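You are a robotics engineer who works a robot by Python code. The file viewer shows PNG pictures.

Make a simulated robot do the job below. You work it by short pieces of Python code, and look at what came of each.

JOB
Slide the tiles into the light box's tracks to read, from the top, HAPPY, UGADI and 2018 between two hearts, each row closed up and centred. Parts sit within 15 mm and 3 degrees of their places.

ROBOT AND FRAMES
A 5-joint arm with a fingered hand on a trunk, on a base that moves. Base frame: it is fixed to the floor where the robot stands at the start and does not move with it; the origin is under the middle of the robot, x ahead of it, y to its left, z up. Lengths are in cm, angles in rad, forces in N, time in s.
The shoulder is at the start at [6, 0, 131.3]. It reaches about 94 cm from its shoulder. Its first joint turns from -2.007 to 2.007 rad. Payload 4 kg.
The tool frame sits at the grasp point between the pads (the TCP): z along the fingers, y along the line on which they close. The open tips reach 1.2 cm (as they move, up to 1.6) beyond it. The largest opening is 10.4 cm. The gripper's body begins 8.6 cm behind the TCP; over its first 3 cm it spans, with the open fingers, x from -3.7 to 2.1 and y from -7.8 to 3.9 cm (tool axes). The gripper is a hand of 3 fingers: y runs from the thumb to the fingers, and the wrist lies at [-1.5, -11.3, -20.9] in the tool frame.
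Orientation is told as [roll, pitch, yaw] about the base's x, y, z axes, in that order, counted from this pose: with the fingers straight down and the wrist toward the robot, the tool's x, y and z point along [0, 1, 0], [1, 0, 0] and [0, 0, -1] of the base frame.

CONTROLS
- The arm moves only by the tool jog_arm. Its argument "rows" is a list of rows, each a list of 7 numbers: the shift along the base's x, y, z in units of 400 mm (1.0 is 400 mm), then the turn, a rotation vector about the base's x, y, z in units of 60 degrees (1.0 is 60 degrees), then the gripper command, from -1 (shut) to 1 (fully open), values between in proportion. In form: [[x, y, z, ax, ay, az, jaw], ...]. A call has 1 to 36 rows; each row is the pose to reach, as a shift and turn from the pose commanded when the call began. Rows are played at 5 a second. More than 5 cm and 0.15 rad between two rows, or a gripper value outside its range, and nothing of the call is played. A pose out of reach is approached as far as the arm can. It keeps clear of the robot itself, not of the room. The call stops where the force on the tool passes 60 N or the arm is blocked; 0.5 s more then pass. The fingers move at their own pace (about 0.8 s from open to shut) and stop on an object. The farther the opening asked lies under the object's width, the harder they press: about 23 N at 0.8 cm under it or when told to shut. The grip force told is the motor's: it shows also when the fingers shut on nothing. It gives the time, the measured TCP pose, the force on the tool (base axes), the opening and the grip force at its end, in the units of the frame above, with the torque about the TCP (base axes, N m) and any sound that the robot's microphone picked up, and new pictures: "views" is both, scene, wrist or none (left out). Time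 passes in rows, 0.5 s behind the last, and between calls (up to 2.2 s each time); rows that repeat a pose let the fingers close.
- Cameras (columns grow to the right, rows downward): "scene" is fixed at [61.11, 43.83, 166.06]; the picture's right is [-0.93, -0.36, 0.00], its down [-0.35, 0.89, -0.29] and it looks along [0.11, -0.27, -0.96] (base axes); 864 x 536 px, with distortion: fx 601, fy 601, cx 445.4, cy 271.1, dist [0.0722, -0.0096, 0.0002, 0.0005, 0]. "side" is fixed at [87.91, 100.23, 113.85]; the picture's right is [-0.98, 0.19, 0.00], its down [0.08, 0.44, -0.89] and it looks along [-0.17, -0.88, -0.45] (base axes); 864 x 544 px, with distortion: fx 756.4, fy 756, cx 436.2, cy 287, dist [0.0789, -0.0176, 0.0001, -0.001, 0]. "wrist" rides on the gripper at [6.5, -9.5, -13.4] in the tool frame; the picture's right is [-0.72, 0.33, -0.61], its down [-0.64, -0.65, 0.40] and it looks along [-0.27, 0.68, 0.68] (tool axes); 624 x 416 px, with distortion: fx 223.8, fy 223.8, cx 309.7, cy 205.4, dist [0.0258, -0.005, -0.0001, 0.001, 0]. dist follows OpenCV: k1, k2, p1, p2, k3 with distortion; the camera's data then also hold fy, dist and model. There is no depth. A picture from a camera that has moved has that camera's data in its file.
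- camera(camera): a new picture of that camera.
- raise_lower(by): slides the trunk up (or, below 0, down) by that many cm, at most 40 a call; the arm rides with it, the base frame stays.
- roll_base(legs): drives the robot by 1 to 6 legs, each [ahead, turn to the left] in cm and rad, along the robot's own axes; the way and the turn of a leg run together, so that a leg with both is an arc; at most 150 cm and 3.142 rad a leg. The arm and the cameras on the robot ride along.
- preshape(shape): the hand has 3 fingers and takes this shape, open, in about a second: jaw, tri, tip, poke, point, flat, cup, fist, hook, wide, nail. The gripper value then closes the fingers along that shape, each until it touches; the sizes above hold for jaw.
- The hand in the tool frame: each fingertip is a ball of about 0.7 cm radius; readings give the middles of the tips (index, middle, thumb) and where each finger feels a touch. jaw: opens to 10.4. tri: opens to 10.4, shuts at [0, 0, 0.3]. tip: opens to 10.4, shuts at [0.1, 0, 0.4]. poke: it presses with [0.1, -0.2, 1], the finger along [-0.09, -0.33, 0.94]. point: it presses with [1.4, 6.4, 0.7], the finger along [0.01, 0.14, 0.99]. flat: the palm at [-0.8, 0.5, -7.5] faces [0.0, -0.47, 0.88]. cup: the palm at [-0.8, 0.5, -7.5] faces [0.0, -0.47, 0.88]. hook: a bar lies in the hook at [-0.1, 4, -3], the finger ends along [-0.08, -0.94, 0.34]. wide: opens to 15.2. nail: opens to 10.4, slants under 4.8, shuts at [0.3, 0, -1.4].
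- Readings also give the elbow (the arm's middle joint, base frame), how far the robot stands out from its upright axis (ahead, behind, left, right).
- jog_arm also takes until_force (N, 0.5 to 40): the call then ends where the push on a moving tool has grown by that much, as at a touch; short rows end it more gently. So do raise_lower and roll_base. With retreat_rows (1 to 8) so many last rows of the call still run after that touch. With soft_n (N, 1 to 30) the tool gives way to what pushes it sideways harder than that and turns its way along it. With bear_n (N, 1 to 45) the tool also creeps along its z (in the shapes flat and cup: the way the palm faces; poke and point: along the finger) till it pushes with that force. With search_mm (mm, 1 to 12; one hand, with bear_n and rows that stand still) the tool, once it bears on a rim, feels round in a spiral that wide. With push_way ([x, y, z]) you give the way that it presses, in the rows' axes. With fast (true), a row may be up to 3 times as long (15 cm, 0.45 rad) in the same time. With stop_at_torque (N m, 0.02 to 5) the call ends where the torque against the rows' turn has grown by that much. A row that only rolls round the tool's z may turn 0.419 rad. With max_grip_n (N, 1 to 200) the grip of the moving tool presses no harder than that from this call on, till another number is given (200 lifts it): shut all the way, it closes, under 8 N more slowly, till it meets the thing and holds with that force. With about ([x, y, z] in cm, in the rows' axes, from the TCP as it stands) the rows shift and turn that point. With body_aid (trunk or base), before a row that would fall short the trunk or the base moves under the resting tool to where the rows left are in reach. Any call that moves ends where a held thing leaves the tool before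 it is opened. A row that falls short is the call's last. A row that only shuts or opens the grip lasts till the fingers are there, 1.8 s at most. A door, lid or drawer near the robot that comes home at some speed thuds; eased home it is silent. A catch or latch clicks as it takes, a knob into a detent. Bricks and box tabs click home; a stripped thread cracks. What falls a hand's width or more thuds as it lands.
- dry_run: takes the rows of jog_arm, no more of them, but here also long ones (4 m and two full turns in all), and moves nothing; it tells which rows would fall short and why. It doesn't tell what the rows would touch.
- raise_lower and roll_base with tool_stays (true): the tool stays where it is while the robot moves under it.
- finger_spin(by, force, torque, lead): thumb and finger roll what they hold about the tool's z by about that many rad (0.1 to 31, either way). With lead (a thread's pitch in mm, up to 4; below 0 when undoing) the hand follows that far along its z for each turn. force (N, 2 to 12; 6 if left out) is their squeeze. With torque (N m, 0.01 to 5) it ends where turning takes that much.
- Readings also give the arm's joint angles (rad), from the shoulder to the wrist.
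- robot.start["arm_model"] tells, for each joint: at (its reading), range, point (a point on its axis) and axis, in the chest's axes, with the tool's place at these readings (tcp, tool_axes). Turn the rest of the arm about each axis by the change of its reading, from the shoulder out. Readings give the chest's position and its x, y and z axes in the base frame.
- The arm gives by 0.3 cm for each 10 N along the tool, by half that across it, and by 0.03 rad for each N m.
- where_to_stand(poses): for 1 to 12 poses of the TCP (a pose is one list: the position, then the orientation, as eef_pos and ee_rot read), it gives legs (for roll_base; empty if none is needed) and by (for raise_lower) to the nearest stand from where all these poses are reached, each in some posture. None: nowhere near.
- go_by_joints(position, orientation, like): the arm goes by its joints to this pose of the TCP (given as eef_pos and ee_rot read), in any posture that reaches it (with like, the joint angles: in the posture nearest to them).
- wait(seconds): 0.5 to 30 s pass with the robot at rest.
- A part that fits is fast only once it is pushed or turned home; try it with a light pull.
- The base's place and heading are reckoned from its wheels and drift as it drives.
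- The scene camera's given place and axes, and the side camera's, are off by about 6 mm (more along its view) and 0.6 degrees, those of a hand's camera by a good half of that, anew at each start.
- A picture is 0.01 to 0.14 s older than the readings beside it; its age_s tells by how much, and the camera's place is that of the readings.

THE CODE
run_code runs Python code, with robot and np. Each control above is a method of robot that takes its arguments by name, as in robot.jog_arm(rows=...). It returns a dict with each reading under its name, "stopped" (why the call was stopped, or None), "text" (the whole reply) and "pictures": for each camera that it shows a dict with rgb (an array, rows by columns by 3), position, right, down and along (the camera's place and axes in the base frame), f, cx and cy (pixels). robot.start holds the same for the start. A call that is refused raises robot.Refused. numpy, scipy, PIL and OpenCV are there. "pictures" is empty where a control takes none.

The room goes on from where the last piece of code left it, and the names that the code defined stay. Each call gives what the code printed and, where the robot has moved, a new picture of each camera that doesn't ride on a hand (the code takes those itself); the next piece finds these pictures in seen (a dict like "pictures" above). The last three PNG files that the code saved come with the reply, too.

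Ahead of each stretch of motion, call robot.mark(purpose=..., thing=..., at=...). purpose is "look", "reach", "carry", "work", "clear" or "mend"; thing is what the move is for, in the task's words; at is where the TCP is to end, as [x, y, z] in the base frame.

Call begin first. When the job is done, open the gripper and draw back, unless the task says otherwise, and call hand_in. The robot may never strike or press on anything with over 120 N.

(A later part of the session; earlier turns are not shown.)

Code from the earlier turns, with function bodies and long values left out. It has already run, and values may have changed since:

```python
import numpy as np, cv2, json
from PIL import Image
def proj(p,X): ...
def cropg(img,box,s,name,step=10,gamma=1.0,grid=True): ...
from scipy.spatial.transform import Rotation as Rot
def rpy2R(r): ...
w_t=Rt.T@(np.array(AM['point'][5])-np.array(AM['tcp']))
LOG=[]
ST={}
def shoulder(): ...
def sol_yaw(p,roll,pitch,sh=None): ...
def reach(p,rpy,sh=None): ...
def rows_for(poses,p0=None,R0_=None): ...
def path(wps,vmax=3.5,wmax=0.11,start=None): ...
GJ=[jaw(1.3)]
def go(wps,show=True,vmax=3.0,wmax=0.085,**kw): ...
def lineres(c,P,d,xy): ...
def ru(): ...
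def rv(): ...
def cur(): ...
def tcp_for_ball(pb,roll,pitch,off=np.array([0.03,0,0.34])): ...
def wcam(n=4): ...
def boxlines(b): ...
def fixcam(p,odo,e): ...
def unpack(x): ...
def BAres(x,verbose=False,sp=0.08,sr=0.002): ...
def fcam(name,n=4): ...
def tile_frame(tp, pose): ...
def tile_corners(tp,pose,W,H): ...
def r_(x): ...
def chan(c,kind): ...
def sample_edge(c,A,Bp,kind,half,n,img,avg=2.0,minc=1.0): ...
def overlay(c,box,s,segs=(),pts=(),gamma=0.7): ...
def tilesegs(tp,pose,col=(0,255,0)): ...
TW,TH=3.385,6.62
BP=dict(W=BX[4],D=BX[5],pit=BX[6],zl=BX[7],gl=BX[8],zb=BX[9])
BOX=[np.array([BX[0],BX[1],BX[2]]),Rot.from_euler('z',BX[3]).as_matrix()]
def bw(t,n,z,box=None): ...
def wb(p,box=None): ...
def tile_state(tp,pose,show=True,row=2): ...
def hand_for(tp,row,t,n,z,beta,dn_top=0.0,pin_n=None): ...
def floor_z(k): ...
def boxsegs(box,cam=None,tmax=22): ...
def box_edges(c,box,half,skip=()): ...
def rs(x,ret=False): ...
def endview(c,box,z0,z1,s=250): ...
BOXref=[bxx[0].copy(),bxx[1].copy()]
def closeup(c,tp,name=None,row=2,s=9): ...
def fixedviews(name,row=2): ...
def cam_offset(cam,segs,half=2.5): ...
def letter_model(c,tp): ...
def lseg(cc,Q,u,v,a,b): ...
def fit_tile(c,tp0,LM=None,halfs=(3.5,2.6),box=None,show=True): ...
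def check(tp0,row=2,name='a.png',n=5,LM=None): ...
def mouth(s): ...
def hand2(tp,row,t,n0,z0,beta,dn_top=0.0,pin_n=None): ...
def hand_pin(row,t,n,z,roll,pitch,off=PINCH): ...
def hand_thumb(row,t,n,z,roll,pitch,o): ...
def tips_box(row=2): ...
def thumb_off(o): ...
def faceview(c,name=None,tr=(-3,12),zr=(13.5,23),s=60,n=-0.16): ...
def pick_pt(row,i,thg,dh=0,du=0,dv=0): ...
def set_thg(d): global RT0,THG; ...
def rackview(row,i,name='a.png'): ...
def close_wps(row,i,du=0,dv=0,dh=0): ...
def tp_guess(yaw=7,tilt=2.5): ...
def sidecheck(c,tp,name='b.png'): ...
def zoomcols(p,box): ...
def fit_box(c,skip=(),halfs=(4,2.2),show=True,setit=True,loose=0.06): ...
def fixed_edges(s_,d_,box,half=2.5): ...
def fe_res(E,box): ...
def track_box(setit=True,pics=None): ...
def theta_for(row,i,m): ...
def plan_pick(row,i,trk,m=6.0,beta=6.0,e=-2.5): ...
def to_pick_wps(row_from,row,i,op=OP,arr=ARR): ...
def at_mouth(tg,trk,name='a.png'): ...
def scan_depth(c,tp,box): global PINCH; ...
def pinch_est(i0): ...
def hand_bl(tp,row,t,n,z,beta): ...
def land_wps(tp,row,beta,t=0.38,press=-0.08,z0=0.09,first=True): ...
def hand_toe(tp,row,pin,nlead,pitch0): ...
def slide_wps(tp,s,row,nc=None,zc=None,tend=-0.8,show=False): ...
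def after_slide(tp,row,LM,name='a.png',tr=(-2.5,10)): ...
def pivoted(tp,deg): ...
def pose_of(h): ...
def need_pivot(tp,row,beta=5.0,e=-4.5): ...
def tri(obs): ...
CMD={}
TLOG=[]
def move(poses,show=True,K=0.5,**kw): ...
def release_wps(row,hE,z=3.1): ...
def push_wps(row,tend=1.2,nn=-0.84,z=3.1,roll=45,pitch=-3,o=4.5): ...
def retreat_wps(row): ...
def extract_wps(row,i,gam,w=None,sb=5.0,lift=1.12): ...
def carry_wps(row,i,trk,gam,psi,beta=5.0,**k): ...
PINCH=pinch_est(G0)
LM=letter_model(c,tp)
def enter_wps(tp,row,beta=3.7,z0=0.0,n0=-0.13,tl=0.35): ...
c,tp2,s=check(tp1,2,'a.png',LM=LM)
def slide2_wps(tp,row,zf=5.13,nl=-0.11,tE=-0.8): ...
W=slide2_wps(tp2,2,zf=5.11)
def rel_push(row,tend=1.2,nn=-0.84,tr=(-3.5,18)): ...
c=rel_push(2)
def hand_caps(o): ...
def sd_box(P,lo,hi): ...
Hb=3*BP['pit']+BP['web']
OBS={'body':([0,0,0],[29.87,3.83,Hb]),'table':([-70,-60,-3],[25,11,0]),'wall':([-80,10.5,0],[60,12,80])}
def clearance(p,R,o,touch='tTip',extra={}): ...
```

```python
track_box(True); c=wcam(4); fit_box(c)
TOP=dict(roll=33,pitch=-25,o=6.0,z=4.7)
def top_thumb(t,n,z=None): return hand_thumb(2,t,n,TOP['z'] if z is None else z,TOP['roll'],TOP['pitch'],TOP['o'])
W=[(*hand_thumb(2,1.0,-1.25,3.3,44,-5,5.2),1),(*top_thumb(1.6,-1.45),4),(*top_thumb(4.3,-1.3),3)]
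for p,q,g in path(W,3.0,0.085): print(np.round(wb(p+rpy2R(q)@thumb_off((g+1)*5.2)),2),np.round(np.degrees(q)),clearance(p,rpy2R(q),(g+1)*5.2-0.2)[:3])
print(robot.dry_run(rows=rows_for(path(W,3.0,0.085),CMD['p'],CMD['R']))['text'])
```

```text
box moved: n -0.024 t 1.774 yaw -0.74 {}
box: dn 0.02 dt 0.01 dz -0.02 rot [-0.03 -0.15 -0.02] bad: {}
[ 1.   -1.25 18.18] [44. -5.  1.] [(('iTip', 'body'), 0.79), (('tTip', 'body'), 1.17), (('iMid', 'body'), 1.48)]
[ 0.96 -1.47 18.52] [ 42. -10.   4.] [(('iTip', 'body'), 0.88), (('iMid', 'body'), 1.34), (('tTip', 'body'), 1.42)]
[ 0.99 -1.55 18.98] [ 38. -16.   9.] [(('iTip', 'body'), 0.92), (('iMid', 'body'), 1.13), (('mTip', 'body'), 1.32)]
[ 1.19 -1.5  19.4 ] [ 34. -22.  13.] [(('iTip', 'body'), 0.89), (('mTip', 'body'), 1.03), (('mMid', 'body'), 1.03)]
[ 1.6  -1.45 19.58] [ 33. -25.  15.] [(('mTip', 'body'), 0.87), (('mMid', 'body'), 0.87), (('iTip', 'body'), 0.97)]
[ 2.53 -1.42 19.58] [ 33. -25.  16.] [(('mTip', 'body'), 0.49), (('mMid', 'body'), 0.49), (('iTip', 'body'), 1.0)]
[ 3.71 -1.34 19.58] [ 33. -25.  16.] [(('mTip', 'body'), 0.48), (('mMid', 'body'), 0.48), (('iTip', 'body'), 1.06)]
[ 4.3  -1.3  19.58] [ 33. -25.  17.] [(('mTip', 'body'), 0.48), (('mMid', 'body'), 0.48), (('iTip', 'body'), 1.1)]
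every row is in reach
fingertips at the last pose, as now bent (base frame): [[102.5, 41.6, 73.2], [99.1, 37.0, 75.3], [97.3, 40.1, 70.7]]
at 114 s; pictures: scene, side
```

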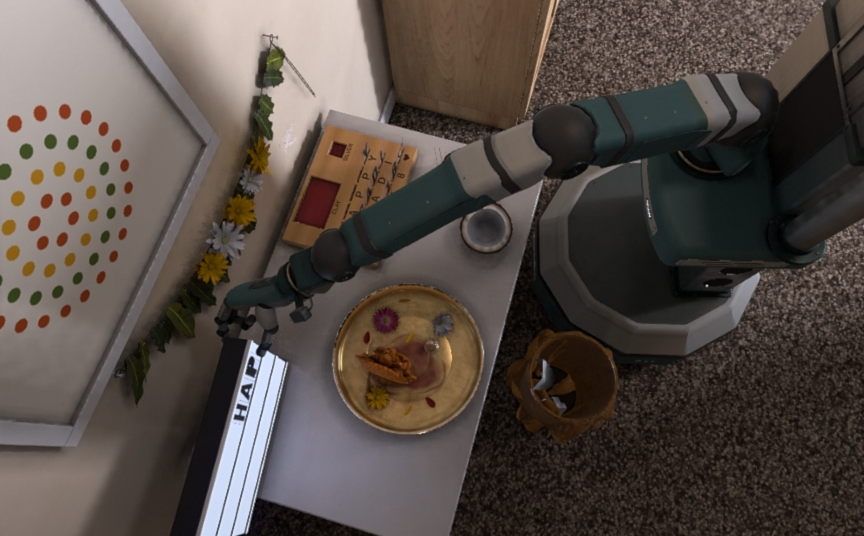

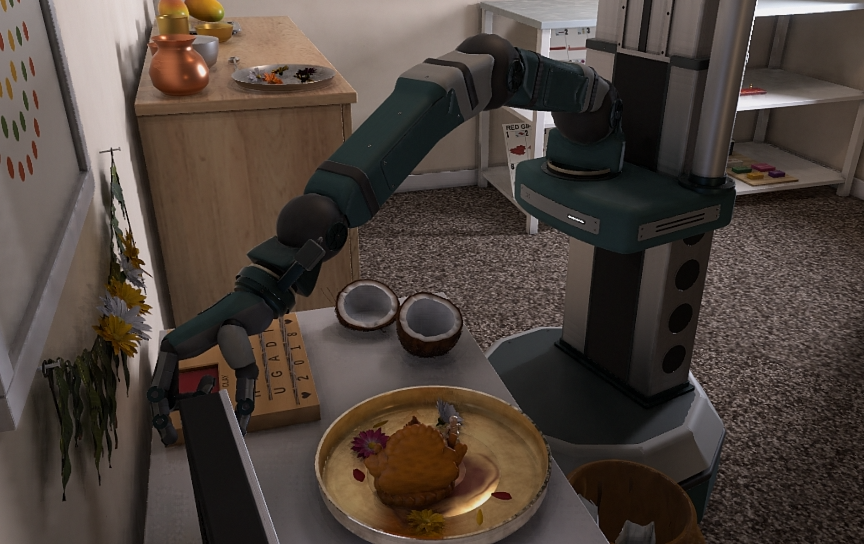

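```python
TOP['z']=4.85
W=[(*hand_thumb(2,1.0,-1.25,3.3,44,-5,5.2),1),(*top_thumb(1.6,-1.45),4),(*top_thumb(4.3,-1.3),3)]
robot.mark(purpose='mend',thing='second tile P',at=list(map(float,top_thumb(1.2,-0.85)[0])))
r=go(W,K=0.7); c=wcam(4); fit_box(c); faceview(c,'a.png',tr=(-3.5,14),zr=(13.9,22.6),s=60,n=-0.12); print(tips_box(2)); s_,d_=track_box(False)
u,v=proj(d_,cur()[0])[0].astype(int); e=cropg(d_['rgb'],(u-70,v-80,u+70,v+50),6,None,gamma=0.55)
a=cropg(c['rgb'],(200,130,400,330),4,None,20,gamma=0.6); Image.fromarray(np.hstack([a[:780],e[:780]])).save('b.png')
```

```text
t 116.3 p [100.05, 40.54, 72.47] rpy [0.588, -0.438, 0.279] F [0.5, 0.7, 0.6] open 6.17 grip 0.0 chestz 82.43 ["joints allow a turn about the tool's z of: [0.0, 0.0]"]
   err [ 0.18 -0.05 -0.02] [ 0.62  0.05 -0.2 ] tips [[-0.03, 3.71, 0.36], [-0.89, -0.29, -4.65], [-0.02, -3.77, 0.37]] stopped None
box: dn 0.00 dt 0.00 dz 0.07 rot [ 0.03 -0.04 -0.05] bad: {'d2': 0.41}
[[ 4.74  5.71  7.84]
 [ 0.89  0.79  9.49]
 [ 4.27 -1.05  4.67]]
box moved: n -0.016 t 2.123 yaw -0.72 {'s_R': -1.01}
at 116 s; pictures: scene, side, a.png, b.png
```

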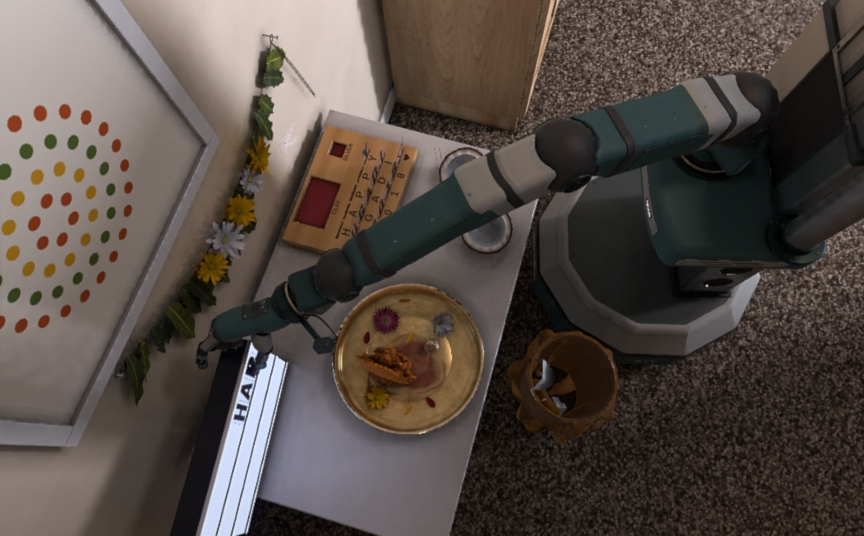

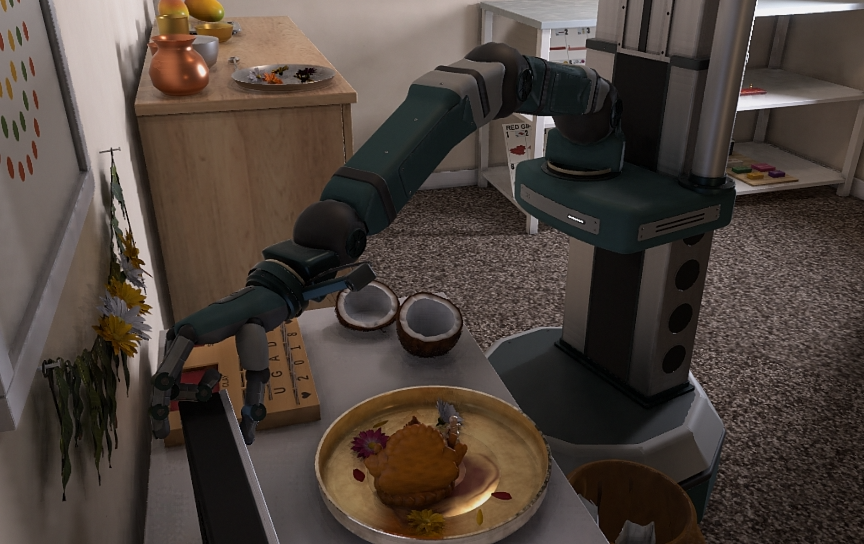

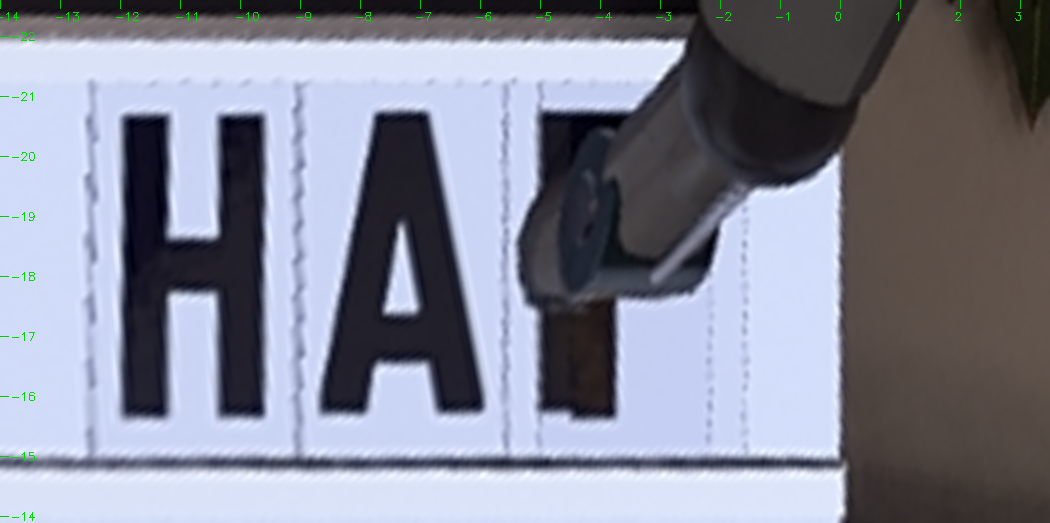

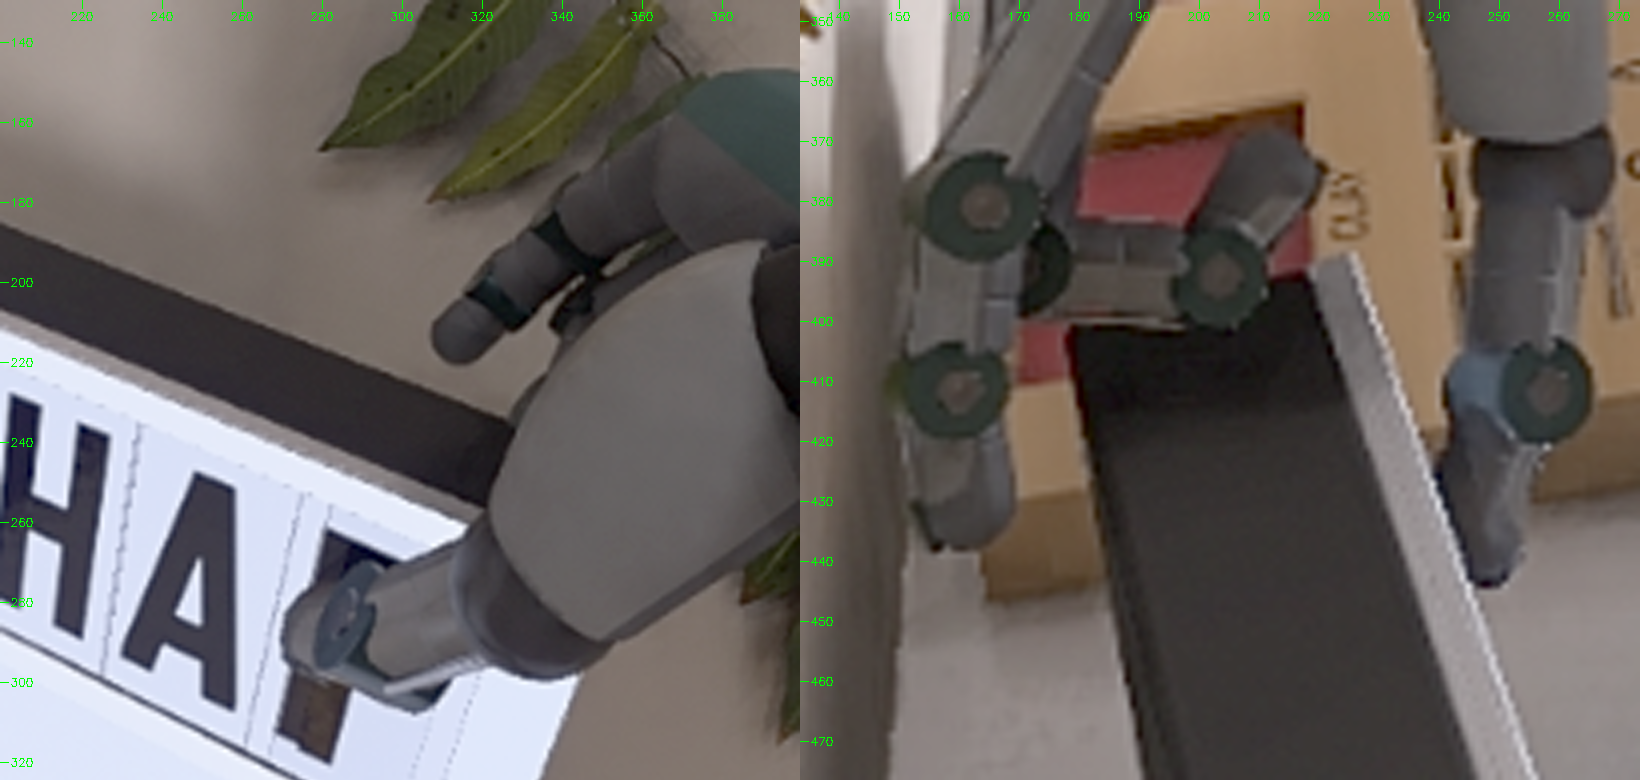

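```python
def tlog_errs():
    cmd=TLOG[0]['p0'].copy(); out=[]
    for T in TLOG:
        cmd=cmd+(np.array(T['poses'][-1][0])-T['p0']); e=T['pe']-cmd; sh=shoulder(); az=np.arctan2(cmd[1]-sh[1],cmd[0]-sh[0]); Q=Rot.from_euler('z',az).as_matrix()
        P=[T['p0']]+[np.array(x[0]) for x in T['poses']]; W_=[p+rpy2R(x[1])@w_t for p,x in zip(P[1:],T['poses'])]
        j=np.array(LOG[T['i']]['joint angles'])[[0,1,3,5,6]]; j0=np.array(LOG[T['i']-1]['joint angles'])[[0,1,3,5,6]]
        d=Q.T@(P[-1]-P[max(0,len(P)-3)])
        out.append((Q.T@e,d,j-j0)); print('e(rad,tan,z)',np.round(Q.T@e,2),'last move',np.round(d,2),'dj',np.round(j-j0,3))
    return out
_=tlog_errs()
```

```text
e(rad,tan,z) [ 0.03 -0.16 -0.05] last move [ 0.    0.   -1.23] dj [ 0.5  -0.34  0.86 -0.19 -0.66]
e(rad,tan,z) [ 0.04 -0.24  0.14] last move [0. 0. 0.] dj [-0.   -0.01  0.01 -0.    0.  ]
e(rad,tan,z) [ 0.01 -0.07 -0.14] last move [ 1.67  1.88 -0.13] dj [-0.46  0.15 -0.61  0.25  0.59]
e(rad,tan,z) [-0.   -0.07  0.06] last move [ 0.03  0.04 -0.39] dj [-0.01  0.07 -0.14  0.11 -0.01]
e(rad,tan,z) [-0.04  0.01  0.16] last move [0.26 0.37 0.03] dj [-0.01  0.01 -0.03  0.02 -0.02]
e(rad,tan,z) [-0.05 -0.01  0.01] last move [0.35 0.54 0.02] dj [-0.01  0.03 -0.05  0.02  0.02]
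e(rad,tan,z) [-0.    0.28  0.  ] last move [ 1.07 -1.13 -0.58] dj [ 0.04  0.02  0.11 -0.28  0.07]
e(rad,tan,z) [0.   0.04 0.04] last move [ 0.61  0.96 -0.  ] dj [-0.04  0.06 -0.13  0.06 -0.01]
e(rad,tan,z) [ 0.09 -0.08  0.01] last move [ 1.13  1.45 -0.  ] dj [-0.05  0.03 -0.06 -0.18 -0.42]
at 116 s; pictures: none, as the robot has not moved
```

```python
def thumb_rel(dt,dn,dz=0.0):
    # same roll and pitch, thumb ball shifted along the box's axes
    p,R=cur(); f=np.array(ST['fingertips'][2]); ro,pi_=ST['ee_rot'][:2]
    return tcp_for_ball(p+R@f+BOX[1]@np.array([dn,dt,dz]),ro,pi_,f),ro,pi_,GJ[0]
def sync(): CMD.update(p=cur()[0],R=cur()[1])
def look(row=2,tr=(-3.5,14),s=60,name='a.png'):
    c=wcam(4); fit_box(c); faceview(c,name,tr=tr,zr=(floor_z(row)-1,floor_z(row)+7.7),s=s,n=-0.12); print(tips_box(row)); return c
sync()
W=[(*thumb_rel(-0.12,0.24),2),(*thumb_rel(-1.1,0.30),3)]
r=go(W,K=1.0); c=look()
```

```text
t 117.6 p [100.52, 39.56, 72.5] rpy [0.583, -0.439, 0.27] F [-0.2, -0.3, 0.6] open 6.03 grip 0.1 chestz 82.43 ['touch: [-, -, [-0.21, -3.16, 0.5]]', "joints allow a turn about the tool's z of: [0.0, 0.0]"]
   err [-0.07  0.06  0.05] [-0.23 -0.15  0.22] tips [[-0.03, 3.71, 0.36], [-0.89, -0.29, -4.65], [-0.01, -3.88, 0.16]] stopped None
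box: dn -0.01 dt 0.03 dz -0.00 rot [-0.04  0.01 -0.03] bad: {}
[[ 3.59  5.97  7.97]
 [-0.21  1.    9.62]
 [ 3.06 -0.95  4.9 ]]
at 118 s; pictures: scene, side, a.png
```

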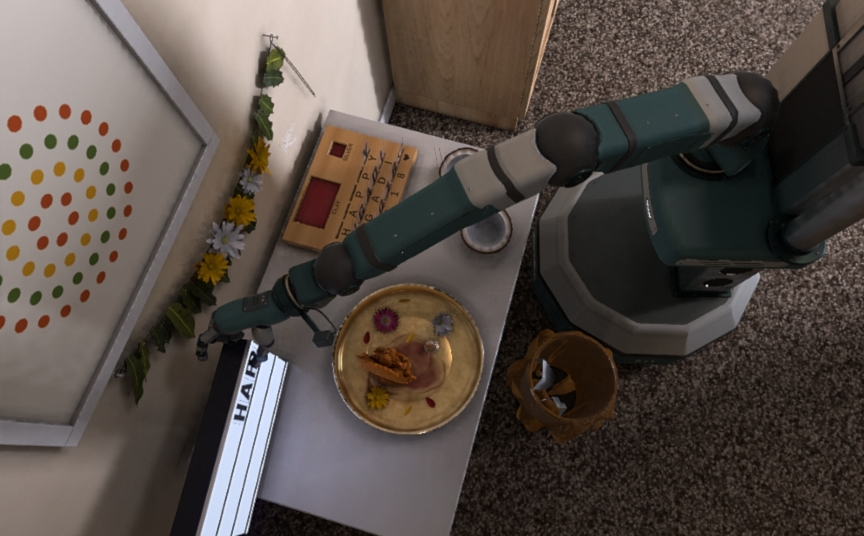

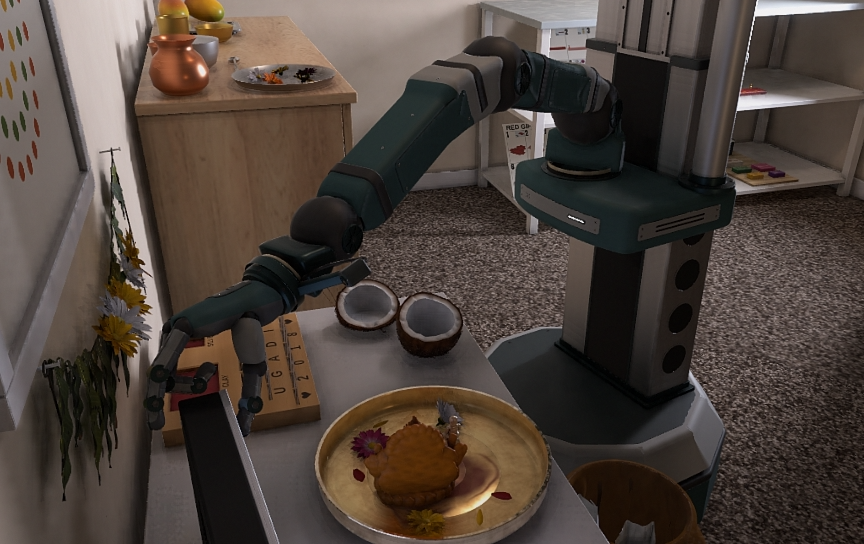

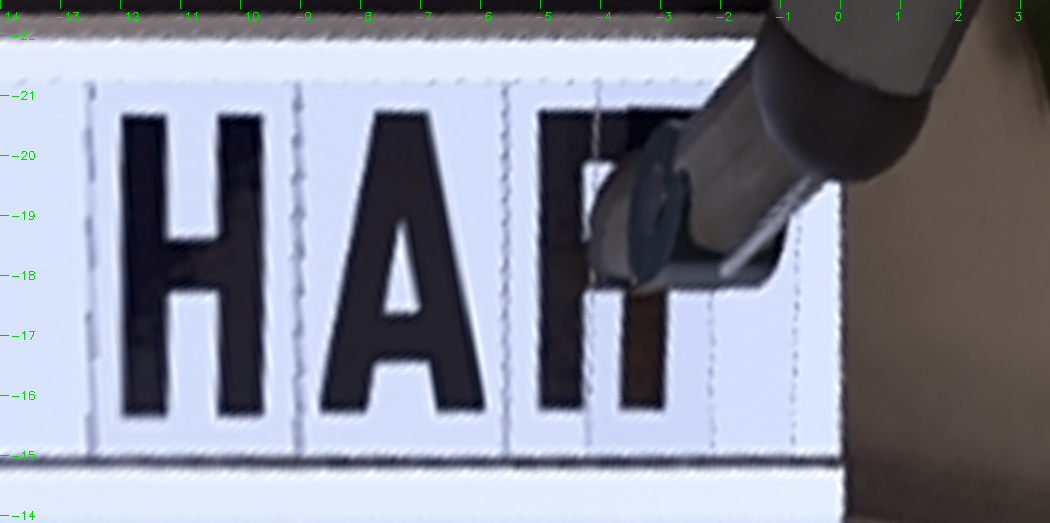

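```python
sync()
W=[(*thumb_rel(-1.6,0.04,-0.03),3),(*thumb_rel(-2.28,0.10,-0.05),2)]
r=go(W,K=1.0); c=look()
```

```text
t 119.1 p [101.25, 37.3, 72.35] rpy [0.582, -0.44, 0.248] F [-1.1, -0.1, 0.0] open 6.15 grip 0.1 chestz 82.43 ['touch: [-, -, [-0.23, -3.1, 0.6]]', "joints allow a turn about the tool's z of: [0.0, 0.0]"]
   err [ 0.12  0.   -0.07] [-0.03 -0.08  0.08] tips [[-0.03, 3.71, 0.36], [-0.89, -0.29, -4.65], [0.0, -3.85, 0.34]] stopped None
box: dn 0.18 dt -0.00 dz 0.01 rot [-0.11  0.56  0.01] bad: {}
[[ 1.14  5.92  7.9 ]
 [-2.53  0.84  9.5 ]
 [ 0.89 -0.9   4.64]]
at 119 s; pictures: scene, side, a.png
```

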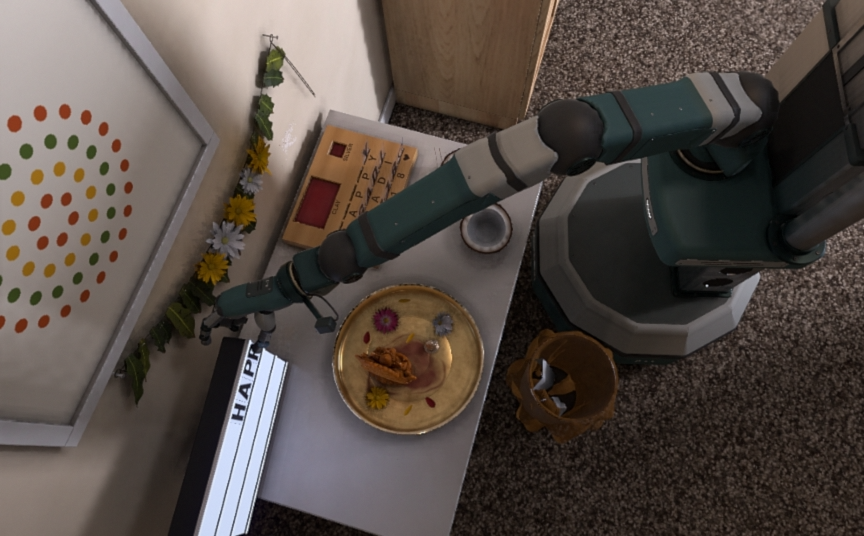

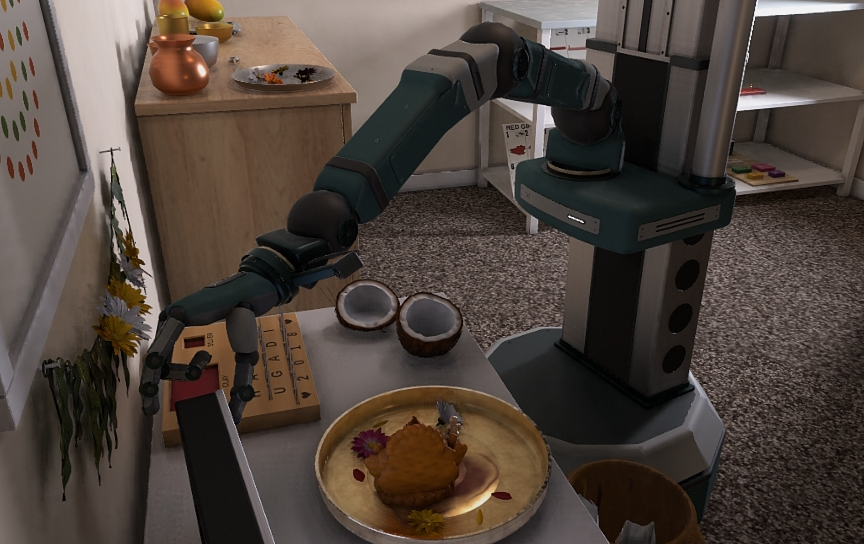

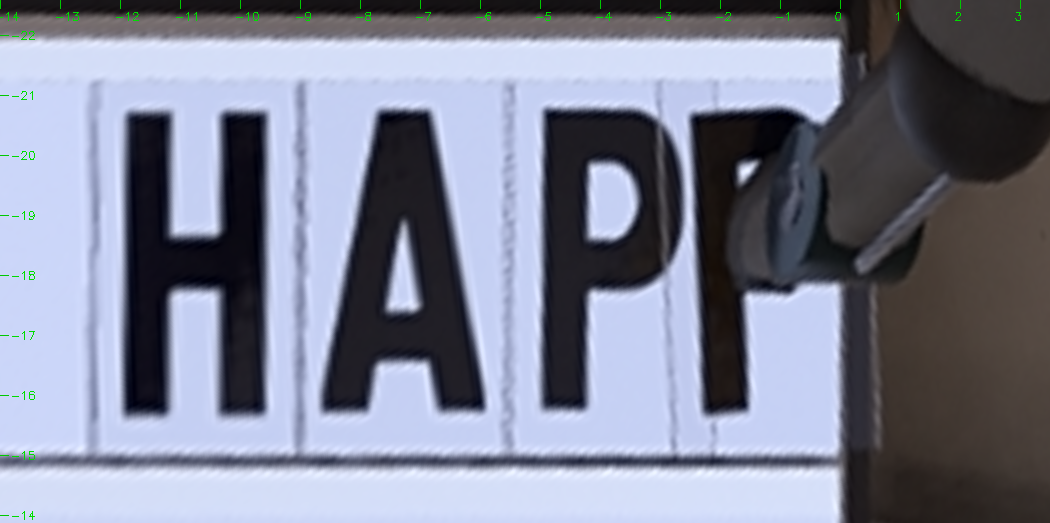

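```python
sync(); BOX[:]=BOXref
W=[(*thumb_rel(0.05,-0.55,0.0),2),(*thumb_rel(1.75,-0.55,-0.05),3)]
r=go(W,K=1.0); c=look(); track_box(False);
```

```text
t 121.0 p [100.19, 38.94, 72.18] rpy [0.586, -0.439, 0.266] F [0.7, 0.0, -0.1] open 6.13 grip 0.0 chestz 82.43 ["joints allow a turn about the tool's z of: [0.0, 0.0]"]
   err [-0.09 -0.03 -0.07] [0.2  0.06 0.03] tips [[-0.03, 3.71, 0.36], [-0.89, -0.29, -4.65], [0.0, -3.85, 0.34]] stopped None
box: dn 0.06 dt 0.01 dz -0.00 rot [ 0.02 -0.11 -0.04] bad: {'d2': 0.42}
[[ 3.03  5.49  7.73]
 [-0.75  0.51  9.38]
 [ 2.65 -1.36  4.55]]
box moved: n -0.006 t 1.781 yaw -0.69 {}
at 121 s; pictures: scene, side, a.png
```

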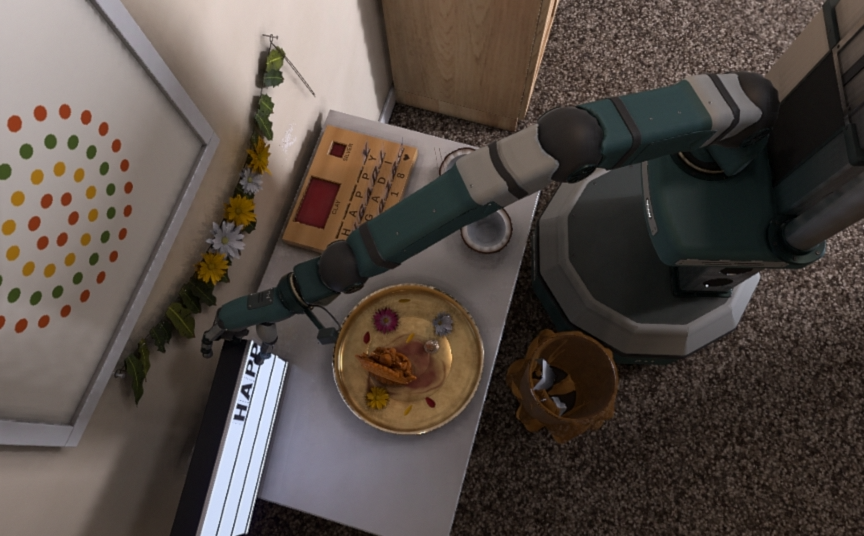

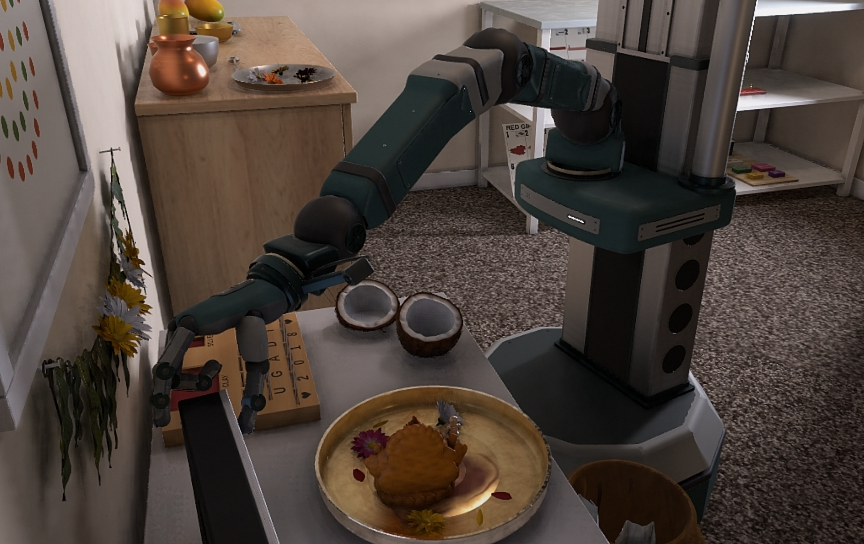

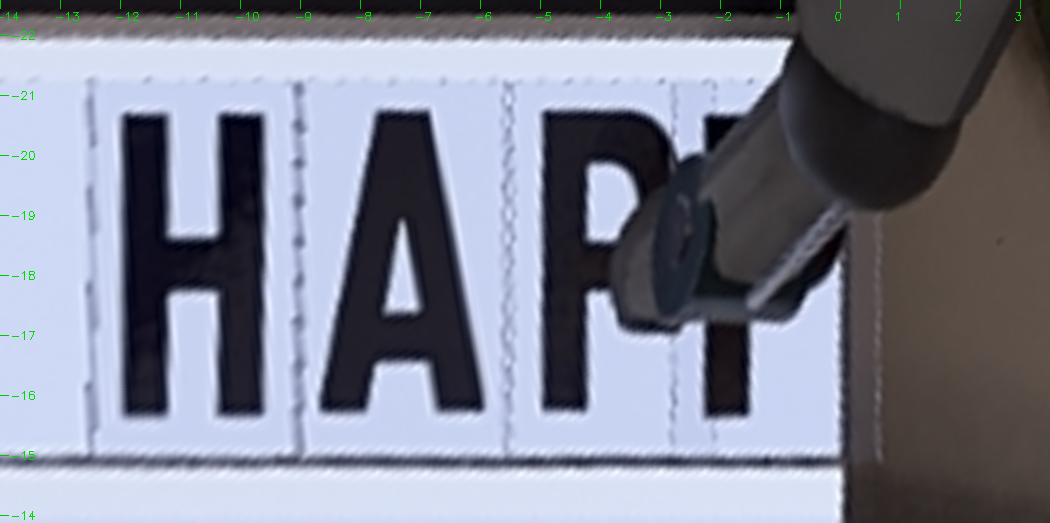

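```python
sync()
W=[(*thumb_rel(-0.03,0.40,0.0),2),(*thumb_rel(-0.1,0.56,0.0),1),(*thumb_rel(-1.2,0.64,0.0),3)]
r=go(W,K=1.0); c=look()
```

```text
t 122.8 p [101.09, 37.72, 72.24] rpy [0.58, -0.441, 0.251] F [-1.0, -0.2, -0.1] open 6.21 grip 0.1 chestz 82.43 ['touch: [-, -, [-0.22, -3.24, 0.62]]', "joints allow a turn about the tool's z of: [0.0, 0.0]"]
   err [ 0.   -0.12  0.04] [-0.22 -0.16  0.05] tips [[-0.03, 3.71, 0.36], [-0.89, -0.29, -4.65], [0.03, -3.9, 0.32]] stopped None
box: dn 0.12 dt -0.02 dz 0.04 rot [-0.09  0.33 -0.04] bad: {}
[[ 1.61  5.99  7.77]
 [-2.08  0.93  9.39]
 [ 1.34 -0.9   4.54]]
at 123 s; pictures: scene, side, a.png
```

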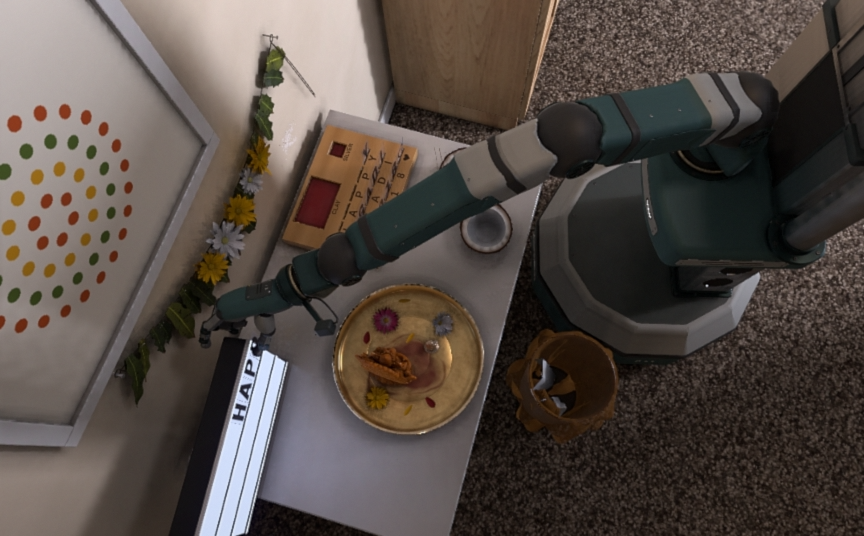

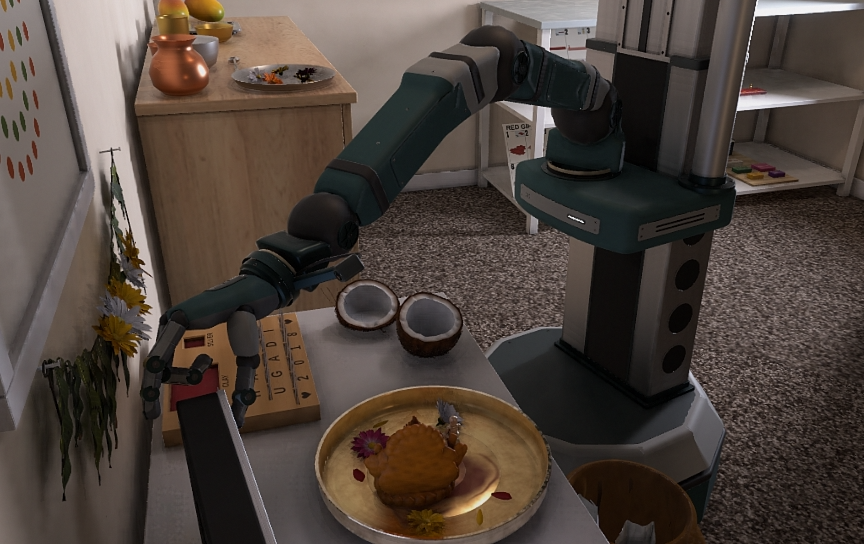

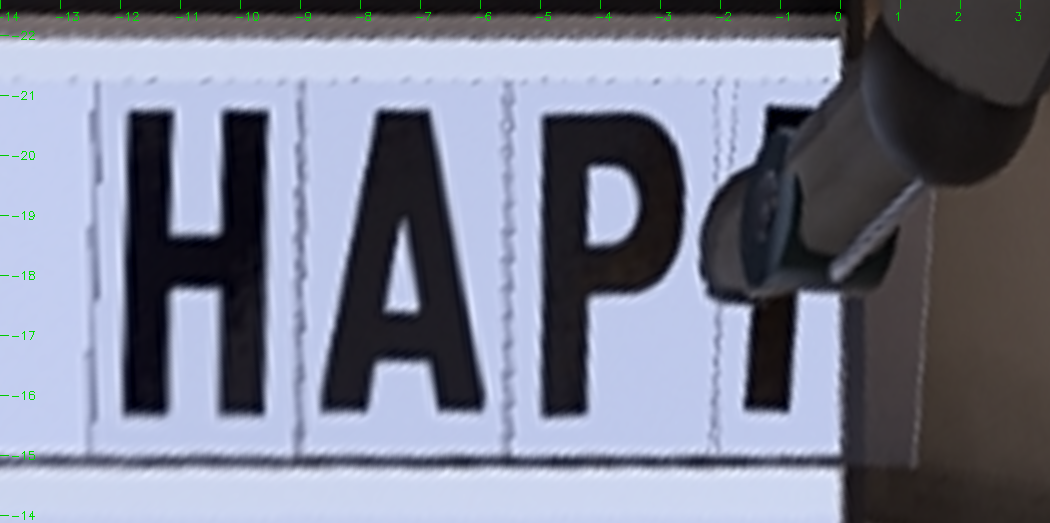

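```python
c=wcam(10); fit_box(c); print('cam',wb(c['position']))
def zedge(c,t0,t1,z,sign,n=-0.12,half=0.45):
    zs=np.arange(z-half,z+half,0.01); ts=np.linspace(t0,t1,9); img=chan(c,'gray').astype(np.float32)
    X=np.array([[bw(t,n,z_) for t in ts] for z_ in zs]); uv=proj(c,X.reshape(-1,3)).astype(np.float32)
    v=cv2.remap(img,uv[:,0].reshape(len(zs),-1),uv[:,1].reshape(len(zs),-1),cv2.INTER_CUBIC).mean(1)
    a,b=v[:12].mean(),v[-12:].mean(); f=(v-a)/(b-a); return zs[0]+0.01*(np.sum(1-f)-0.5)
cam=wb(c['position'])
for nm,tt,tb in [('H left',(11.3,11.7),(11.3,11.7)),('H right',(9.75,10.1),(9.75,10.1)),('A left',(7.0,7.5),(8.1,8.45)),('A right',(7.0,7.5),(6.15,6.55)),('P1',(4.0,4.8),(4.4,4.8)),('P2',(0.95,1.05),(1.0,1.4))]:
    zt=zedge(c,*tt,20.72,1); zb=zedge(c,*tb,15.72,-1); print(nm,'%.3f %.3f'%(zt,zb),'slopes %.2f %.2f'%((cam[2]-20.7)/-cam[1],(cam[2]-15.7)/-cam[1]))
faceview(c,'a.png',tr=(-2,7),zr=(14,22.4),s=120,n=-0.12)
```

```text
box: dn 0.12 dt -0.02 dz 0.04 rot [-0.09  0.33 -0.04] bad: {}
cam [ -1.58 -12.91  30.35]
H left 20.737 15.666 slopes 0.75 1.13
H right 20.740 15.667 slopes 0.75 1.13
A left 20.750 15.733 slopes 0.75 1.13
A right 20.750 15.736 slopes 0.75 1.13
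P1 20.692 15.653 slopes 0.75 1.13
P2 20.863 15.739 slopes 0.75 1.13
at 123 s; pictures: a.png
```

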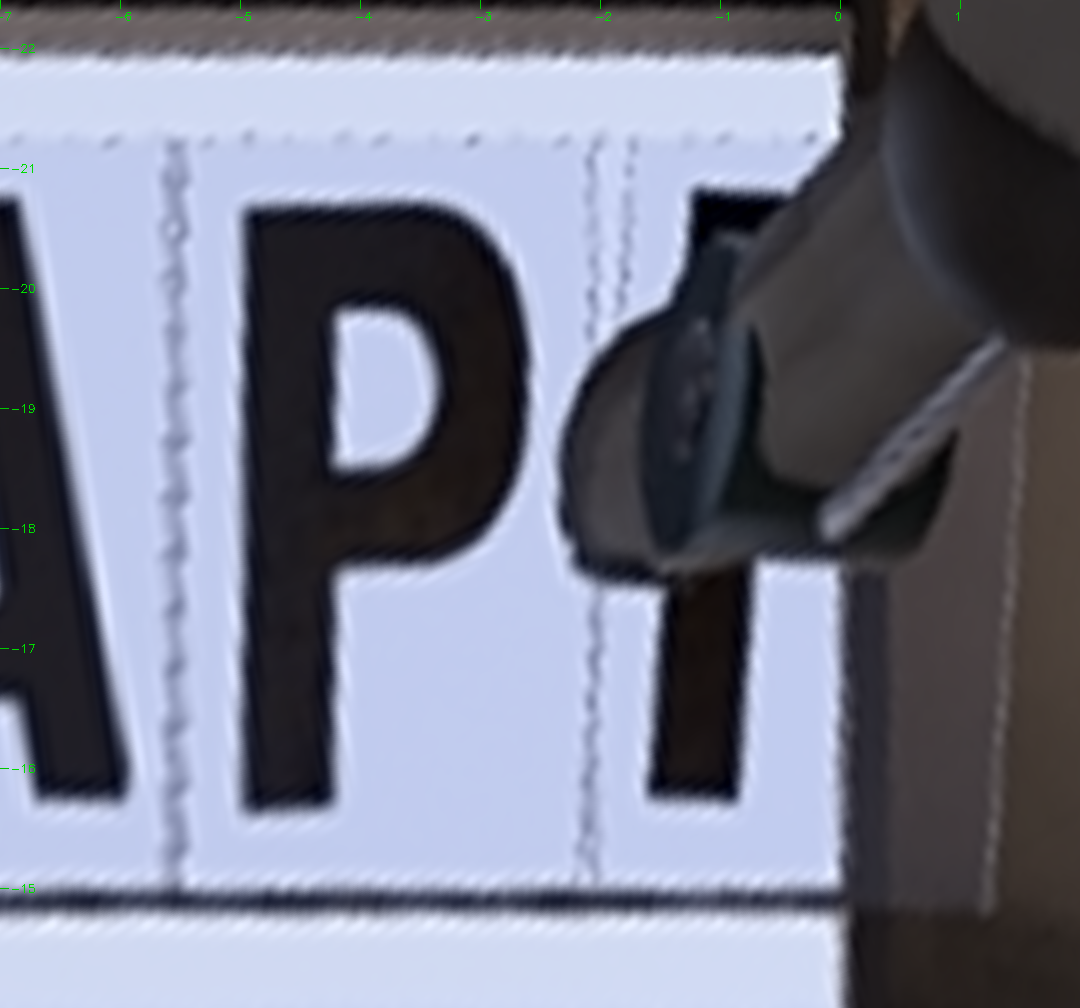

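```python
sync(); BOX[:]=BOXref
W=[(*thumb_rel(0.02,-0.55,0.0),2),(*thumb_rel(2.2,-0.55,0.0),2),(*thumb_rel(2.45,-0.1,0.0),2),(*thumb_rel(2.5,-0.03,0.0),1),(*thumb_rel(3.15,0.0,0.0),2)]
r=go(W,K=1.0); c=look()
```

```text
t 125.1 p [100.36, 41.01, 72.37] rpy [0.582, -0.436, 0.282] F [0.1, -0.5, 0.0] open 6.51 grip 0.1 chestz 82.43 ['touch: [-, -, [-0.19, -3.21, 0.62]]', "joints allow a turn about the tool's z of: [0.0, 0.0]"]
   err [0.01 0.06 0.07] [ 0.06  0.3  -0.08] tips [[-0.03, 3.71, 0.36], [-0.89, -0.29, -4.65], [-0.01, -3.74, 0.44]] stopped None
box: dn 0.11 dt 0.03 dz 0.07 rot [-0.09  0.44 -0.02] bad: {}
[[ 4.99  5.99  7.81]
 [ 1.14  1.05  9.44]
 [ 4.56 -0.7   4.56]]
at 125 s; pictures: scene, side, a.png
```

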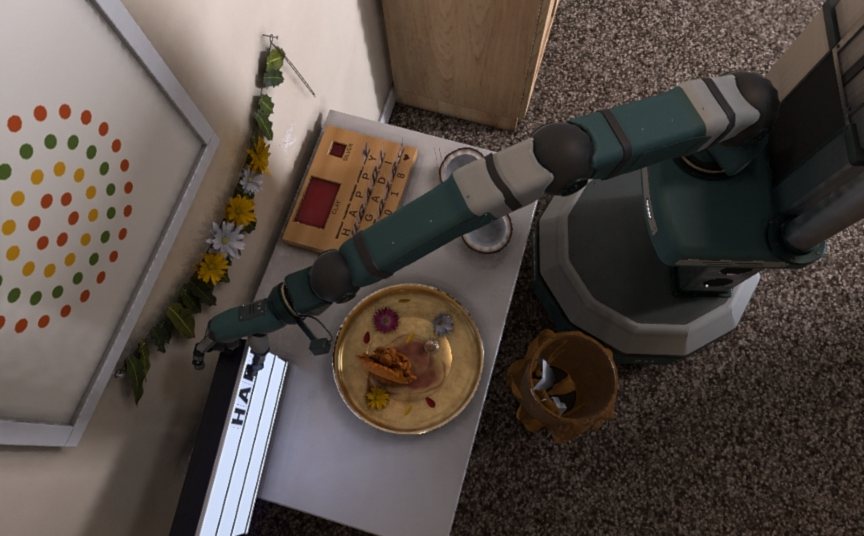

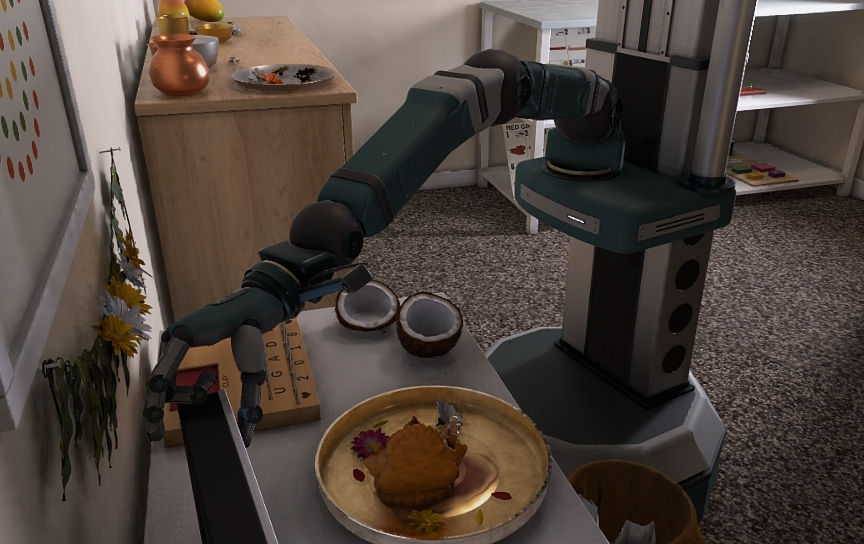

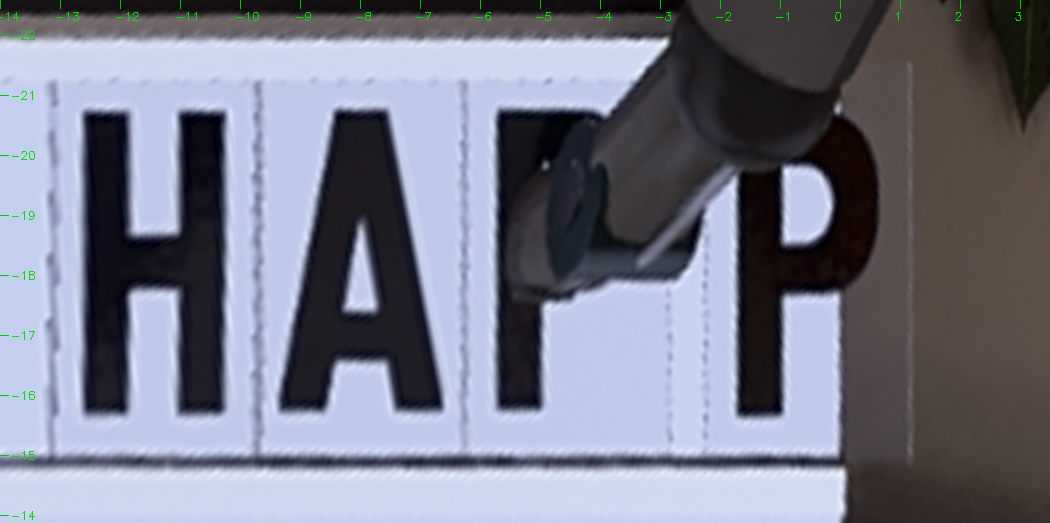

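```python
sync(); BOX[:]=BOXref
W=[(*thumb_rel(-0.05,-0.55,0.0),2),(*thumb_rel(-3.2,-0.55,0.0),3),(*thumb_rel(-3.5,-0.15,0.0),2),(*thumb_rel(-3.45,-0.04,0.0),1),(*thumb_rel(-0.9,-0.06,0.0),4)]
r=go(W,K=1.0); c=look(tr=(-3.5,17))
```

```text
t 128.2 p [100.31, 40.1, 72.35] rpy [0.587, -0.438, 0.272] F [-0.4, 0.1, 0.4] open 6.05 grip 0.1 chestz 82.43 ['touch: [-, -, [-0.2, -3.15, 0.52]]', "joints allow a turn about the tool's z of: [0.0, 0.0]"]
   err [-0.18  0.02 -0.05] [ 0.24 -0.01  0.03] tips [[-0.03, 3.71, 0.36], [-0.89, -0.29, -4.65], [0.07, -3.81, 0.24]] stopped None
box: dn -0.07 dt 0.08 dz 0.01 rot [-0.01 -0.    0.04] bad: {}
[[ 4.04  6.02  7.78]
 [ 0.23  1.06  9.43]
 [ 3.62 -0.85  4.73]]
at 128 s; pictures: scene, side, a.png
```

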